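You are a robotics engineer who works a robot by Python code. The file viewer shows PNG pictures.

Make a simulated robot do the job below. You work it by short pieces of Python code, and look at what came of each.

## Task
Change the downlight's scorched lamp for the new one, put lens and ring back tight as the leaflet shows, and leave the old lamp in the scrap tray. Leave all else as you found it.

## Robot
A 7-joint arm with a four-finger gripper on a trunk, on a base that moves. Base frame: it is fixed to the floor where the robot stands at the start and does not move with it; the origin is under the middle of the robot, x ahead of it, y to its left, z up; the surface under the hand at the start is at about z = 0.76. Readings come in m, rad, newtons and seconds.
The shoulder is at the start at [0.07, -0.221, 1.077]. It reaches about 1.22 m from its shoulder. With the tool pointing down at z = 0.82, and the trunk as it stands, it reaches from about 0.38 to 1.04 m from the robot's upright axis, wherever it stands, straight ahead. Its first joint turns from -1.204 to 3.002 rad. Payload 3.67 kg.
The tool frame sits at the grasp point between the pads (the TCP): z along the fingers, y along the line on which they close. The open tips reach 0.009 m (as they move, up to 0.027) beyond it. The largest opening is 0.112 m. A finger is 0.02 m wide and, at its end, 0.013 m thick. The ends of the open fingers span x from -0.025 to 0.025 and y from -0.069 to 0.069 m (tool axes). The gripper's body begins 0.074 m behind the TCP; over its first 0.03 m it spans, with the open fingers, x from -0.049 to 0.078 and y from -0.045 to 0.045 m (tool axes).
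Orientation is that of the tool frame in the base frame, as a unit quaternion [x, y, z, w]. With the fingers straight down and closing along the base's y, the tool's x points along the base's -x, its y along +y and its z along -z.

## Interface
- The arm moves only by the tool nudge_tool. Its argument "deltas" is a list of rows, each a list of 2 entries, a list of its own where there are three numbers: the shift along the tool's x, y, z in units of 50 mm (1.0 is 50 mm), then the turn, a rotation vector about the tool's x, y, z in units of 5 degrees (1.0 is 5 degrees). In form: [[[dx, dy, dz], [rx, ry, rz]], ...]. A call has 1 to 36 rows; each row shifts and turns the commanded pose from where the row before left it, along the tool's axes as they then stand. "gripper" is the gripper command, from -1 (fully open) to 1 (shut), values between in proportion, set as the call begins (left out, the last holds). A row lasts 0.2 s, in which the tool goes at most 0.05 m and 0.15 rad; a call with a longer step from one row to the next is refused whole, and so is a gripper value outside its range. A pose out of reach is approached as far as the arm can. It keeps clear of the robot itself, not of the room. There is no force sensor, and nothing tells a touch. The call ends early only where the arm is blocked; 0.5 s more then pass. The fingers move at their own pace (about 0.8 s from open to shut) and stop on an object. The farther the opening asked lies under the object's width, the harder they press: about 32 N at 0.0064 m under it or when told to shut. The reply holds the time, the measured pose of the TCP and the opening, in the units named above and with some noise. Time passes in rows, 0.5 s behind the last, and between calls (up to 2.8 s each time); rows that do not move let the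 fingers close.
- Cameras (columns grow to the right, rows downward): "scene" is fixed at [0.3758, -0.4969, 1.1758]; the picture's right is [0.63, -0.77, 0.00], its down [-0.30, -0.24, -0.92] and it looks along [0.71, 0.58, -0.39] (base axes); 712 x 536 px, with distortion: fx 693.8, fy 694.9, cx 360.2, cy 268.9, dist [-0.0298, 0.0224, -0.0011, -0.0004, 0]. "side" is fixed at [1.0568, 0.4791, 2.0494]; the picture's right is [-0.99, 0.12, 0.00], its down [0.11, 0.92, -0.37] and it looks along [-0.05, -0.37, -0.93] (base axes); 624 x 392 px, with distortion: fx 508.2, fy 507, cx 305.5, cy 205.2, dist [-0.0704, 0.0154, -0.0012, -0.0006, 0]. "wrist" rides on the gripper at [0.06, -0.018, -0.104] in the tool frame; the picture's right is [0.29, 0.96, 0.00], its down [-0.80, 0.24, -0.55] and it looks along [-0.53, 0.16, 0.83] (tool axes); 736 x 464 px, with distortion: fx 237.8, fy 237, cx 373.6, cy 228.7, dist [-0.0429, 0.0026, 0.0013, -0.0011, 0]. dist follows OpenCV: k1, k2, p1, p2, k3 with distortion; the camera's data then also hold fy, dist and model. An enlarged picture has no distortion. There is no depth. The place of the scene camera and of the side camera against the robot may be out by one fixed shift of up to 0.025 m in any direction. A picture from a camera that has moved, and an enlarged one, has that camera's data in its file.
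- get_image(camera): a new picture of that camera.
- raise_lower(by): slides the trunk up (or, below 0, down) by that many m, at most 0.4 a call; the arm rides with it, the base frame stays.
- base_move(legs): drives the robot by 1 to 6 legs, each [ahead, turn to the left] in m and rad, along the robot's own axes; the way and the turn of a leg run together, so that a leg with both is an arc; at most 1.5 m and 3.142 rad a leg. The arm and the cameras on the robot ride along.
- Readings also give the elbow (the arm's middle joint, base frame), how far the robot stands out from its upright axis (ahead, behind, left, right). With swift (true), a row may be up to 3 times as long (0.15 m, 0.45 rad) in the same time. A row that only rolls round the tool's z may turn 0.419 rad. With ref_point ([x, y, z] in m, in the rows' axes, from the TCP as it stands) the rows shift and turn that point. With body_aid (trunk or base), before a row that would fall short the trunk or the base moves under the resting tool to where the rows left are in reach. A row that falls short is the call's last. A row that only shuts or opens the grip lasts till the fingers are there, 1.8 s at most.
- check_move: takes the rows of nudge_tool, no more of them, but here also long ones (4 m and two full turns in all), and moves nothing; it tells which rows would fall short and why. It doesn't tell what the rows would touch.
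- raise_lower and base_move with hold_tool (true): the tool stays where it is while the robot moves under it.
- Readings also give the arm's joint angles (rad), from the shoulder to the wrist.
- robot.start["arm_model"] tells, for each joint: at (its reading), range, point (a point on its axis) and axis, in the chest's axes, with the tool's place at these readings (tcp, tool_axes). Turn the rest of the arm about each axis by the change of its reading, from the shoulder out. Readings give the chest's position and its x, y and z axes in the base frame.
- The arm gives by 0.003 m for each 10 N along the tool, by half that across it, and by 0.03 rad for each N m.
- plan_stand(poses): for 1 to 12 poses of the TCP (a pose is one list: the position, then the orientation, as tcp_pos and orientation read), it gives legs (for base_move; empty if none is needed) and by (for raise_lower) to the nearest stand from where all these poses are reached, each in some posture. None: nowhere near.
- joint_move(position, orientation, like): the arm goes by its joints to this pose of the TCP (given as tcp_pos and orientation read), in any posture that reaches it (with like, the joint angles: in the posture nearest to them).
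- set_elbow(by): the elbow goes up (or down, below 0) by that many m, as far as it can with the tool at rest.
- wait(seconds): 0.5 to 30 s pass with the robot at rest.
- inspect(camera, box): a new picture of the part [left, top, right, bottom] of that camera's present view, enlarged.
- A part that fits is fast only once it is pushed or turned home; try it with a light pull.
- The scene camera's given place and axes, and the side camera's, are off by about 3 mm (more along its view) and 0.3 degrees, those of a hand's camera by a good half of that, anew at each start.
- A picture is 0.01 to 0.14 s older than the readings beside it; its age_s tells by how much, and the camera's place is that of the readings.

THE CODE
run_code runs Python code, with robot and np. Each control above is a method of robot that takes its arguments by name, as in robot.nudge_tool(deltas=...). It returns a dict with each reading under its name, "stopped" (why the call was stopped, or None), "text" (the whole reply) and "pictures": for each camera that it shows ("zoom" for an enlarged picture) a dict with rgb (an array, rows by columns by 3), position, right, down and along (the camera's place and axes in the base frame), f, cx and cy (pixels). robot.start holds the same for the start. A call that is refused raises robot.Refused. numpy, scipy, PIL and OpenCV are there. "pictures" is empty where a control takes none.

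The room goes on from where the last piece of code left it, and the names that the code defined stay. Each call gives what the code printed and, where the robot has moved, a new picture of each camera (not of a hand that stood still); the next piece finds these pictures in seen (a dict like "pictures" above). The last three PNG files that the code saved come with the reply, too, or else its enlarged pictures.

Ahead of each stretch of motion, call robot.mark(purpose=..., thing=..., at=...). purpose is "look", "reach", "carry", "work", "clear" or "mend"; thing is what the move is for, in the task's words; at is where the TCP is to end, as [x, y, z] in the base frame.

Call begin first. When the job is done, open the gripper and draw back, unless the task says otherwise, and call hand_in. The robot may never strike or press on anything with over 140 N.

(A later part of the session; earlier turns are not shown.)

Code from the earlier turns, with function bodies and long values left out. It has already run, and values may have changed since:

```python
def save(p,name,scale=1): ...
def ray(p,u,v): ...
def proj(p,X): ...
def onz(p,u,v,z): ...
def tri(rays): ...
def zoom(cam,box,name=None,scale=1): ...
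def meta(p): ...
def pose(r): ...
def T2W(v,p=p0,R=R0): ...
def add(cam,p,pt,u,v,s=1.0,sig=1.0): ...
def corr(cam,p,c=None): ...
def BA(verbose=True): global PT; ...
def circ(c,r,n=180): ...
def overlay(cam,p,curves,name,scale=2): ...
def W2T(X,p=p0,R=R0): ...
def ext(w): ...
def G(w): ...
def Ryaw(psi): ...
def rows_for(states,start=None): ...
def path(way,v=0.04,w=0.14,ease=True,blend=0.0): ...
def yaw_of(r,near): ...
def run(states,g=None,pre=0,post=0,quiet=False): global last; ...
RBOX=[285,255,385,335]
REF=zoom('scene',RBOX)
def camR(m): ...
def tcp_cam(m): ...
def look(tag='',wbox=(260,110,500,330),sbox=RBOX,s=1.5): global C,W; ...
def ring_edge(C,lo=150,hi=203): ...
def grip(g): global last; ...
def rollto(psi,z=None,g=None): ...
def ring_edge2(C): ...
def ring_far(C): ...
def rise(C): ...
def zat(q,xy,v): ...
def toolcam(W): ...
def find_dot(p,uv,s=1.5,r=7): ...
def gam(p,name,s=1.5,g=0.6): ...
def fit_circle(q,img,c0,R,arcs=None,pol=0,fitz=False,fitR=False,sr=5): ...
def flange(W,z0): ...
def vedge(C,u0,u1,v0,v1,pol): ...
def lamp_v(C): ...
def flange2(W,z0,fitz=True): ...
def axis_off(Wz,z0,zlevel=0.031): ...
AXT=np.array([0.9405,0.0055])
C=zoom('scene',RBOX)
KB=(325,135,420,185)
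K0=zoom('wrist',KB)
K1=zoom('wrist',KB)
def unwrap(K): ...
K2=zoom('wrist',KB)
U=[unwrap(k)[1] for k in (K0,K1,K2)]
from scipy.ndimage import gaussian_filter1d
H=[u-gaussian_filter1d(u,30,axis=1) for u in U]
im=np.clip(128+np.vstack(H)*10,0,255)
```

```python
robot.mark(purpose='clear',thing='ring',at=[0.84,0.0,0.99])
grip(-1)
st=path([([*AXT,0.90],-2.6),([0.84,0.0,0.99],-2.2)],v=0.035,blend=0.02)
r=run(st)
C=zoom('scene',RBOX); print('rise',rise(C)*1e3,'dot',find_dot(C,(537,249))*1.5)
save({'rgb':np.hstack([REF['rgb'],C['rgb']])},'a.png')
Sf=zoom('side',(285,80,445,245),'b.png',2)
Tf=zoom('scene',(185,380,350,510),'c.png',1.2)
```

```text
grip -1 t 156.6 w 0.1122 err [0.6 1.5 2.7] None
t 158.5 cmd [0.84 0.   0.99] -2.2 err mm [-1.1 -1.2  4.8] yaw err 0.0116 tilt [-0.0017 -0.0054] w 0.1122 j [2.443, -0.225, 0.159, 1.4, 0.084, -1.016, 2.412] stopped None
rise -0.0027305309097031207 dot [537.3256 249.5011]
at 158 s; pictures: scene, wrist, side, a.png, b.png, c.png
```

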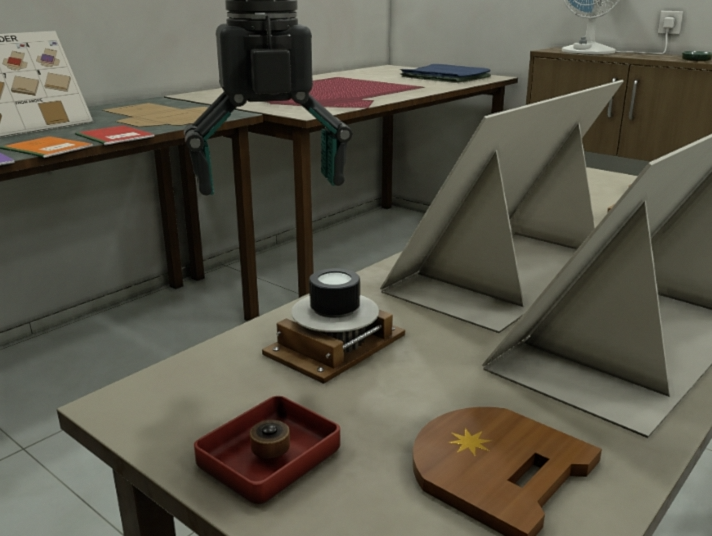

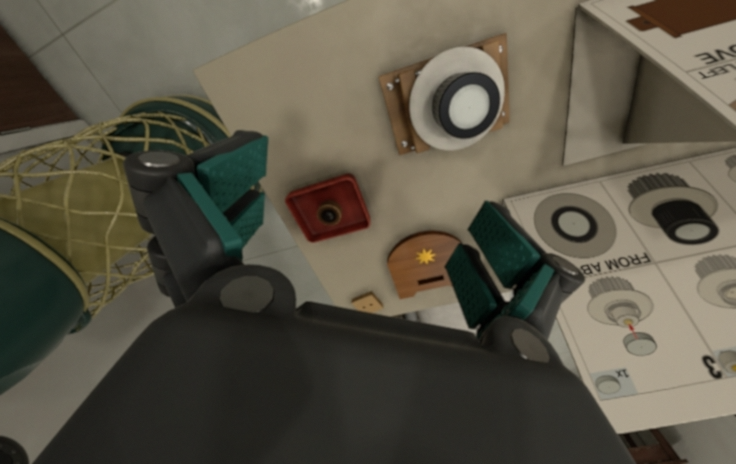

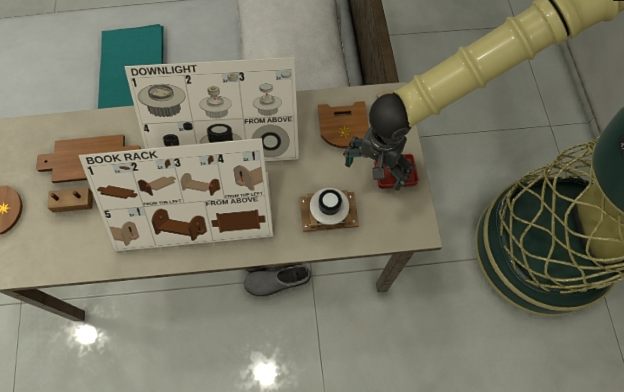

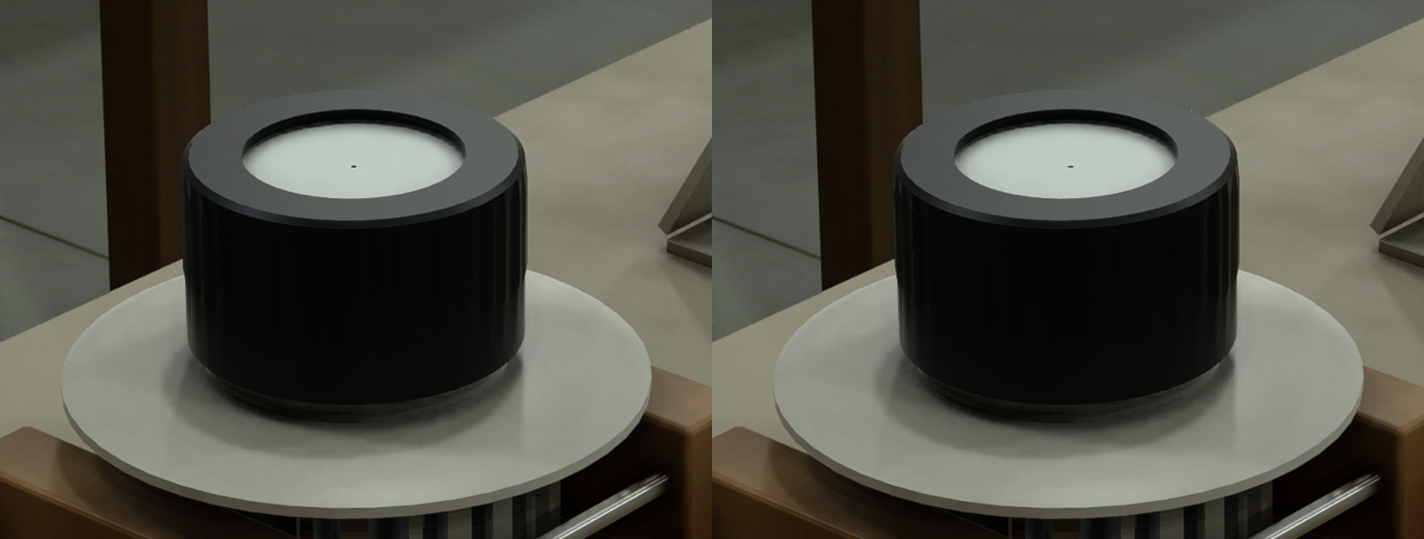

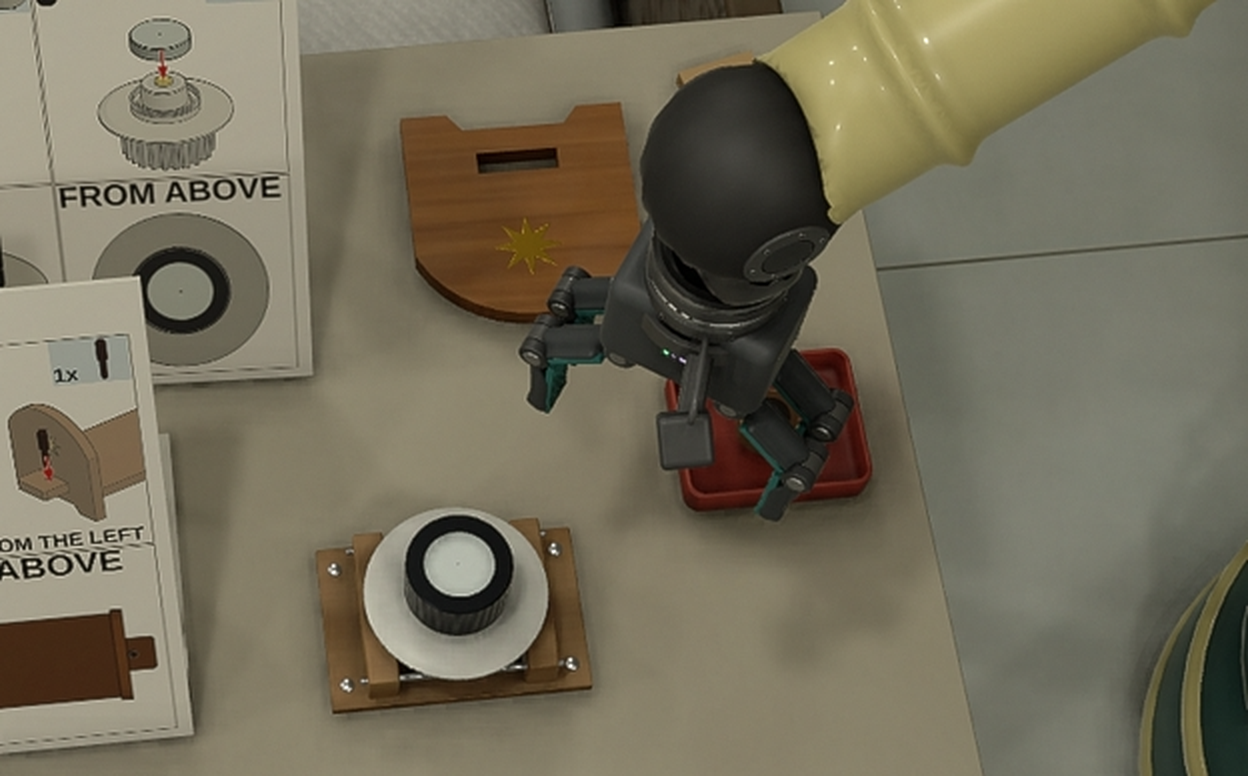

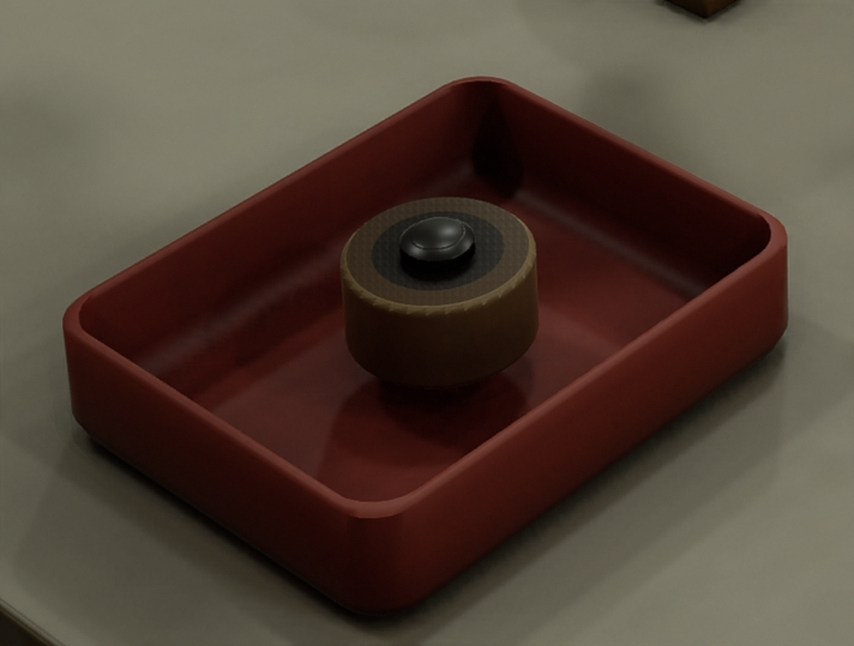

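Request:
hand_in()

```text
Handed in.
```

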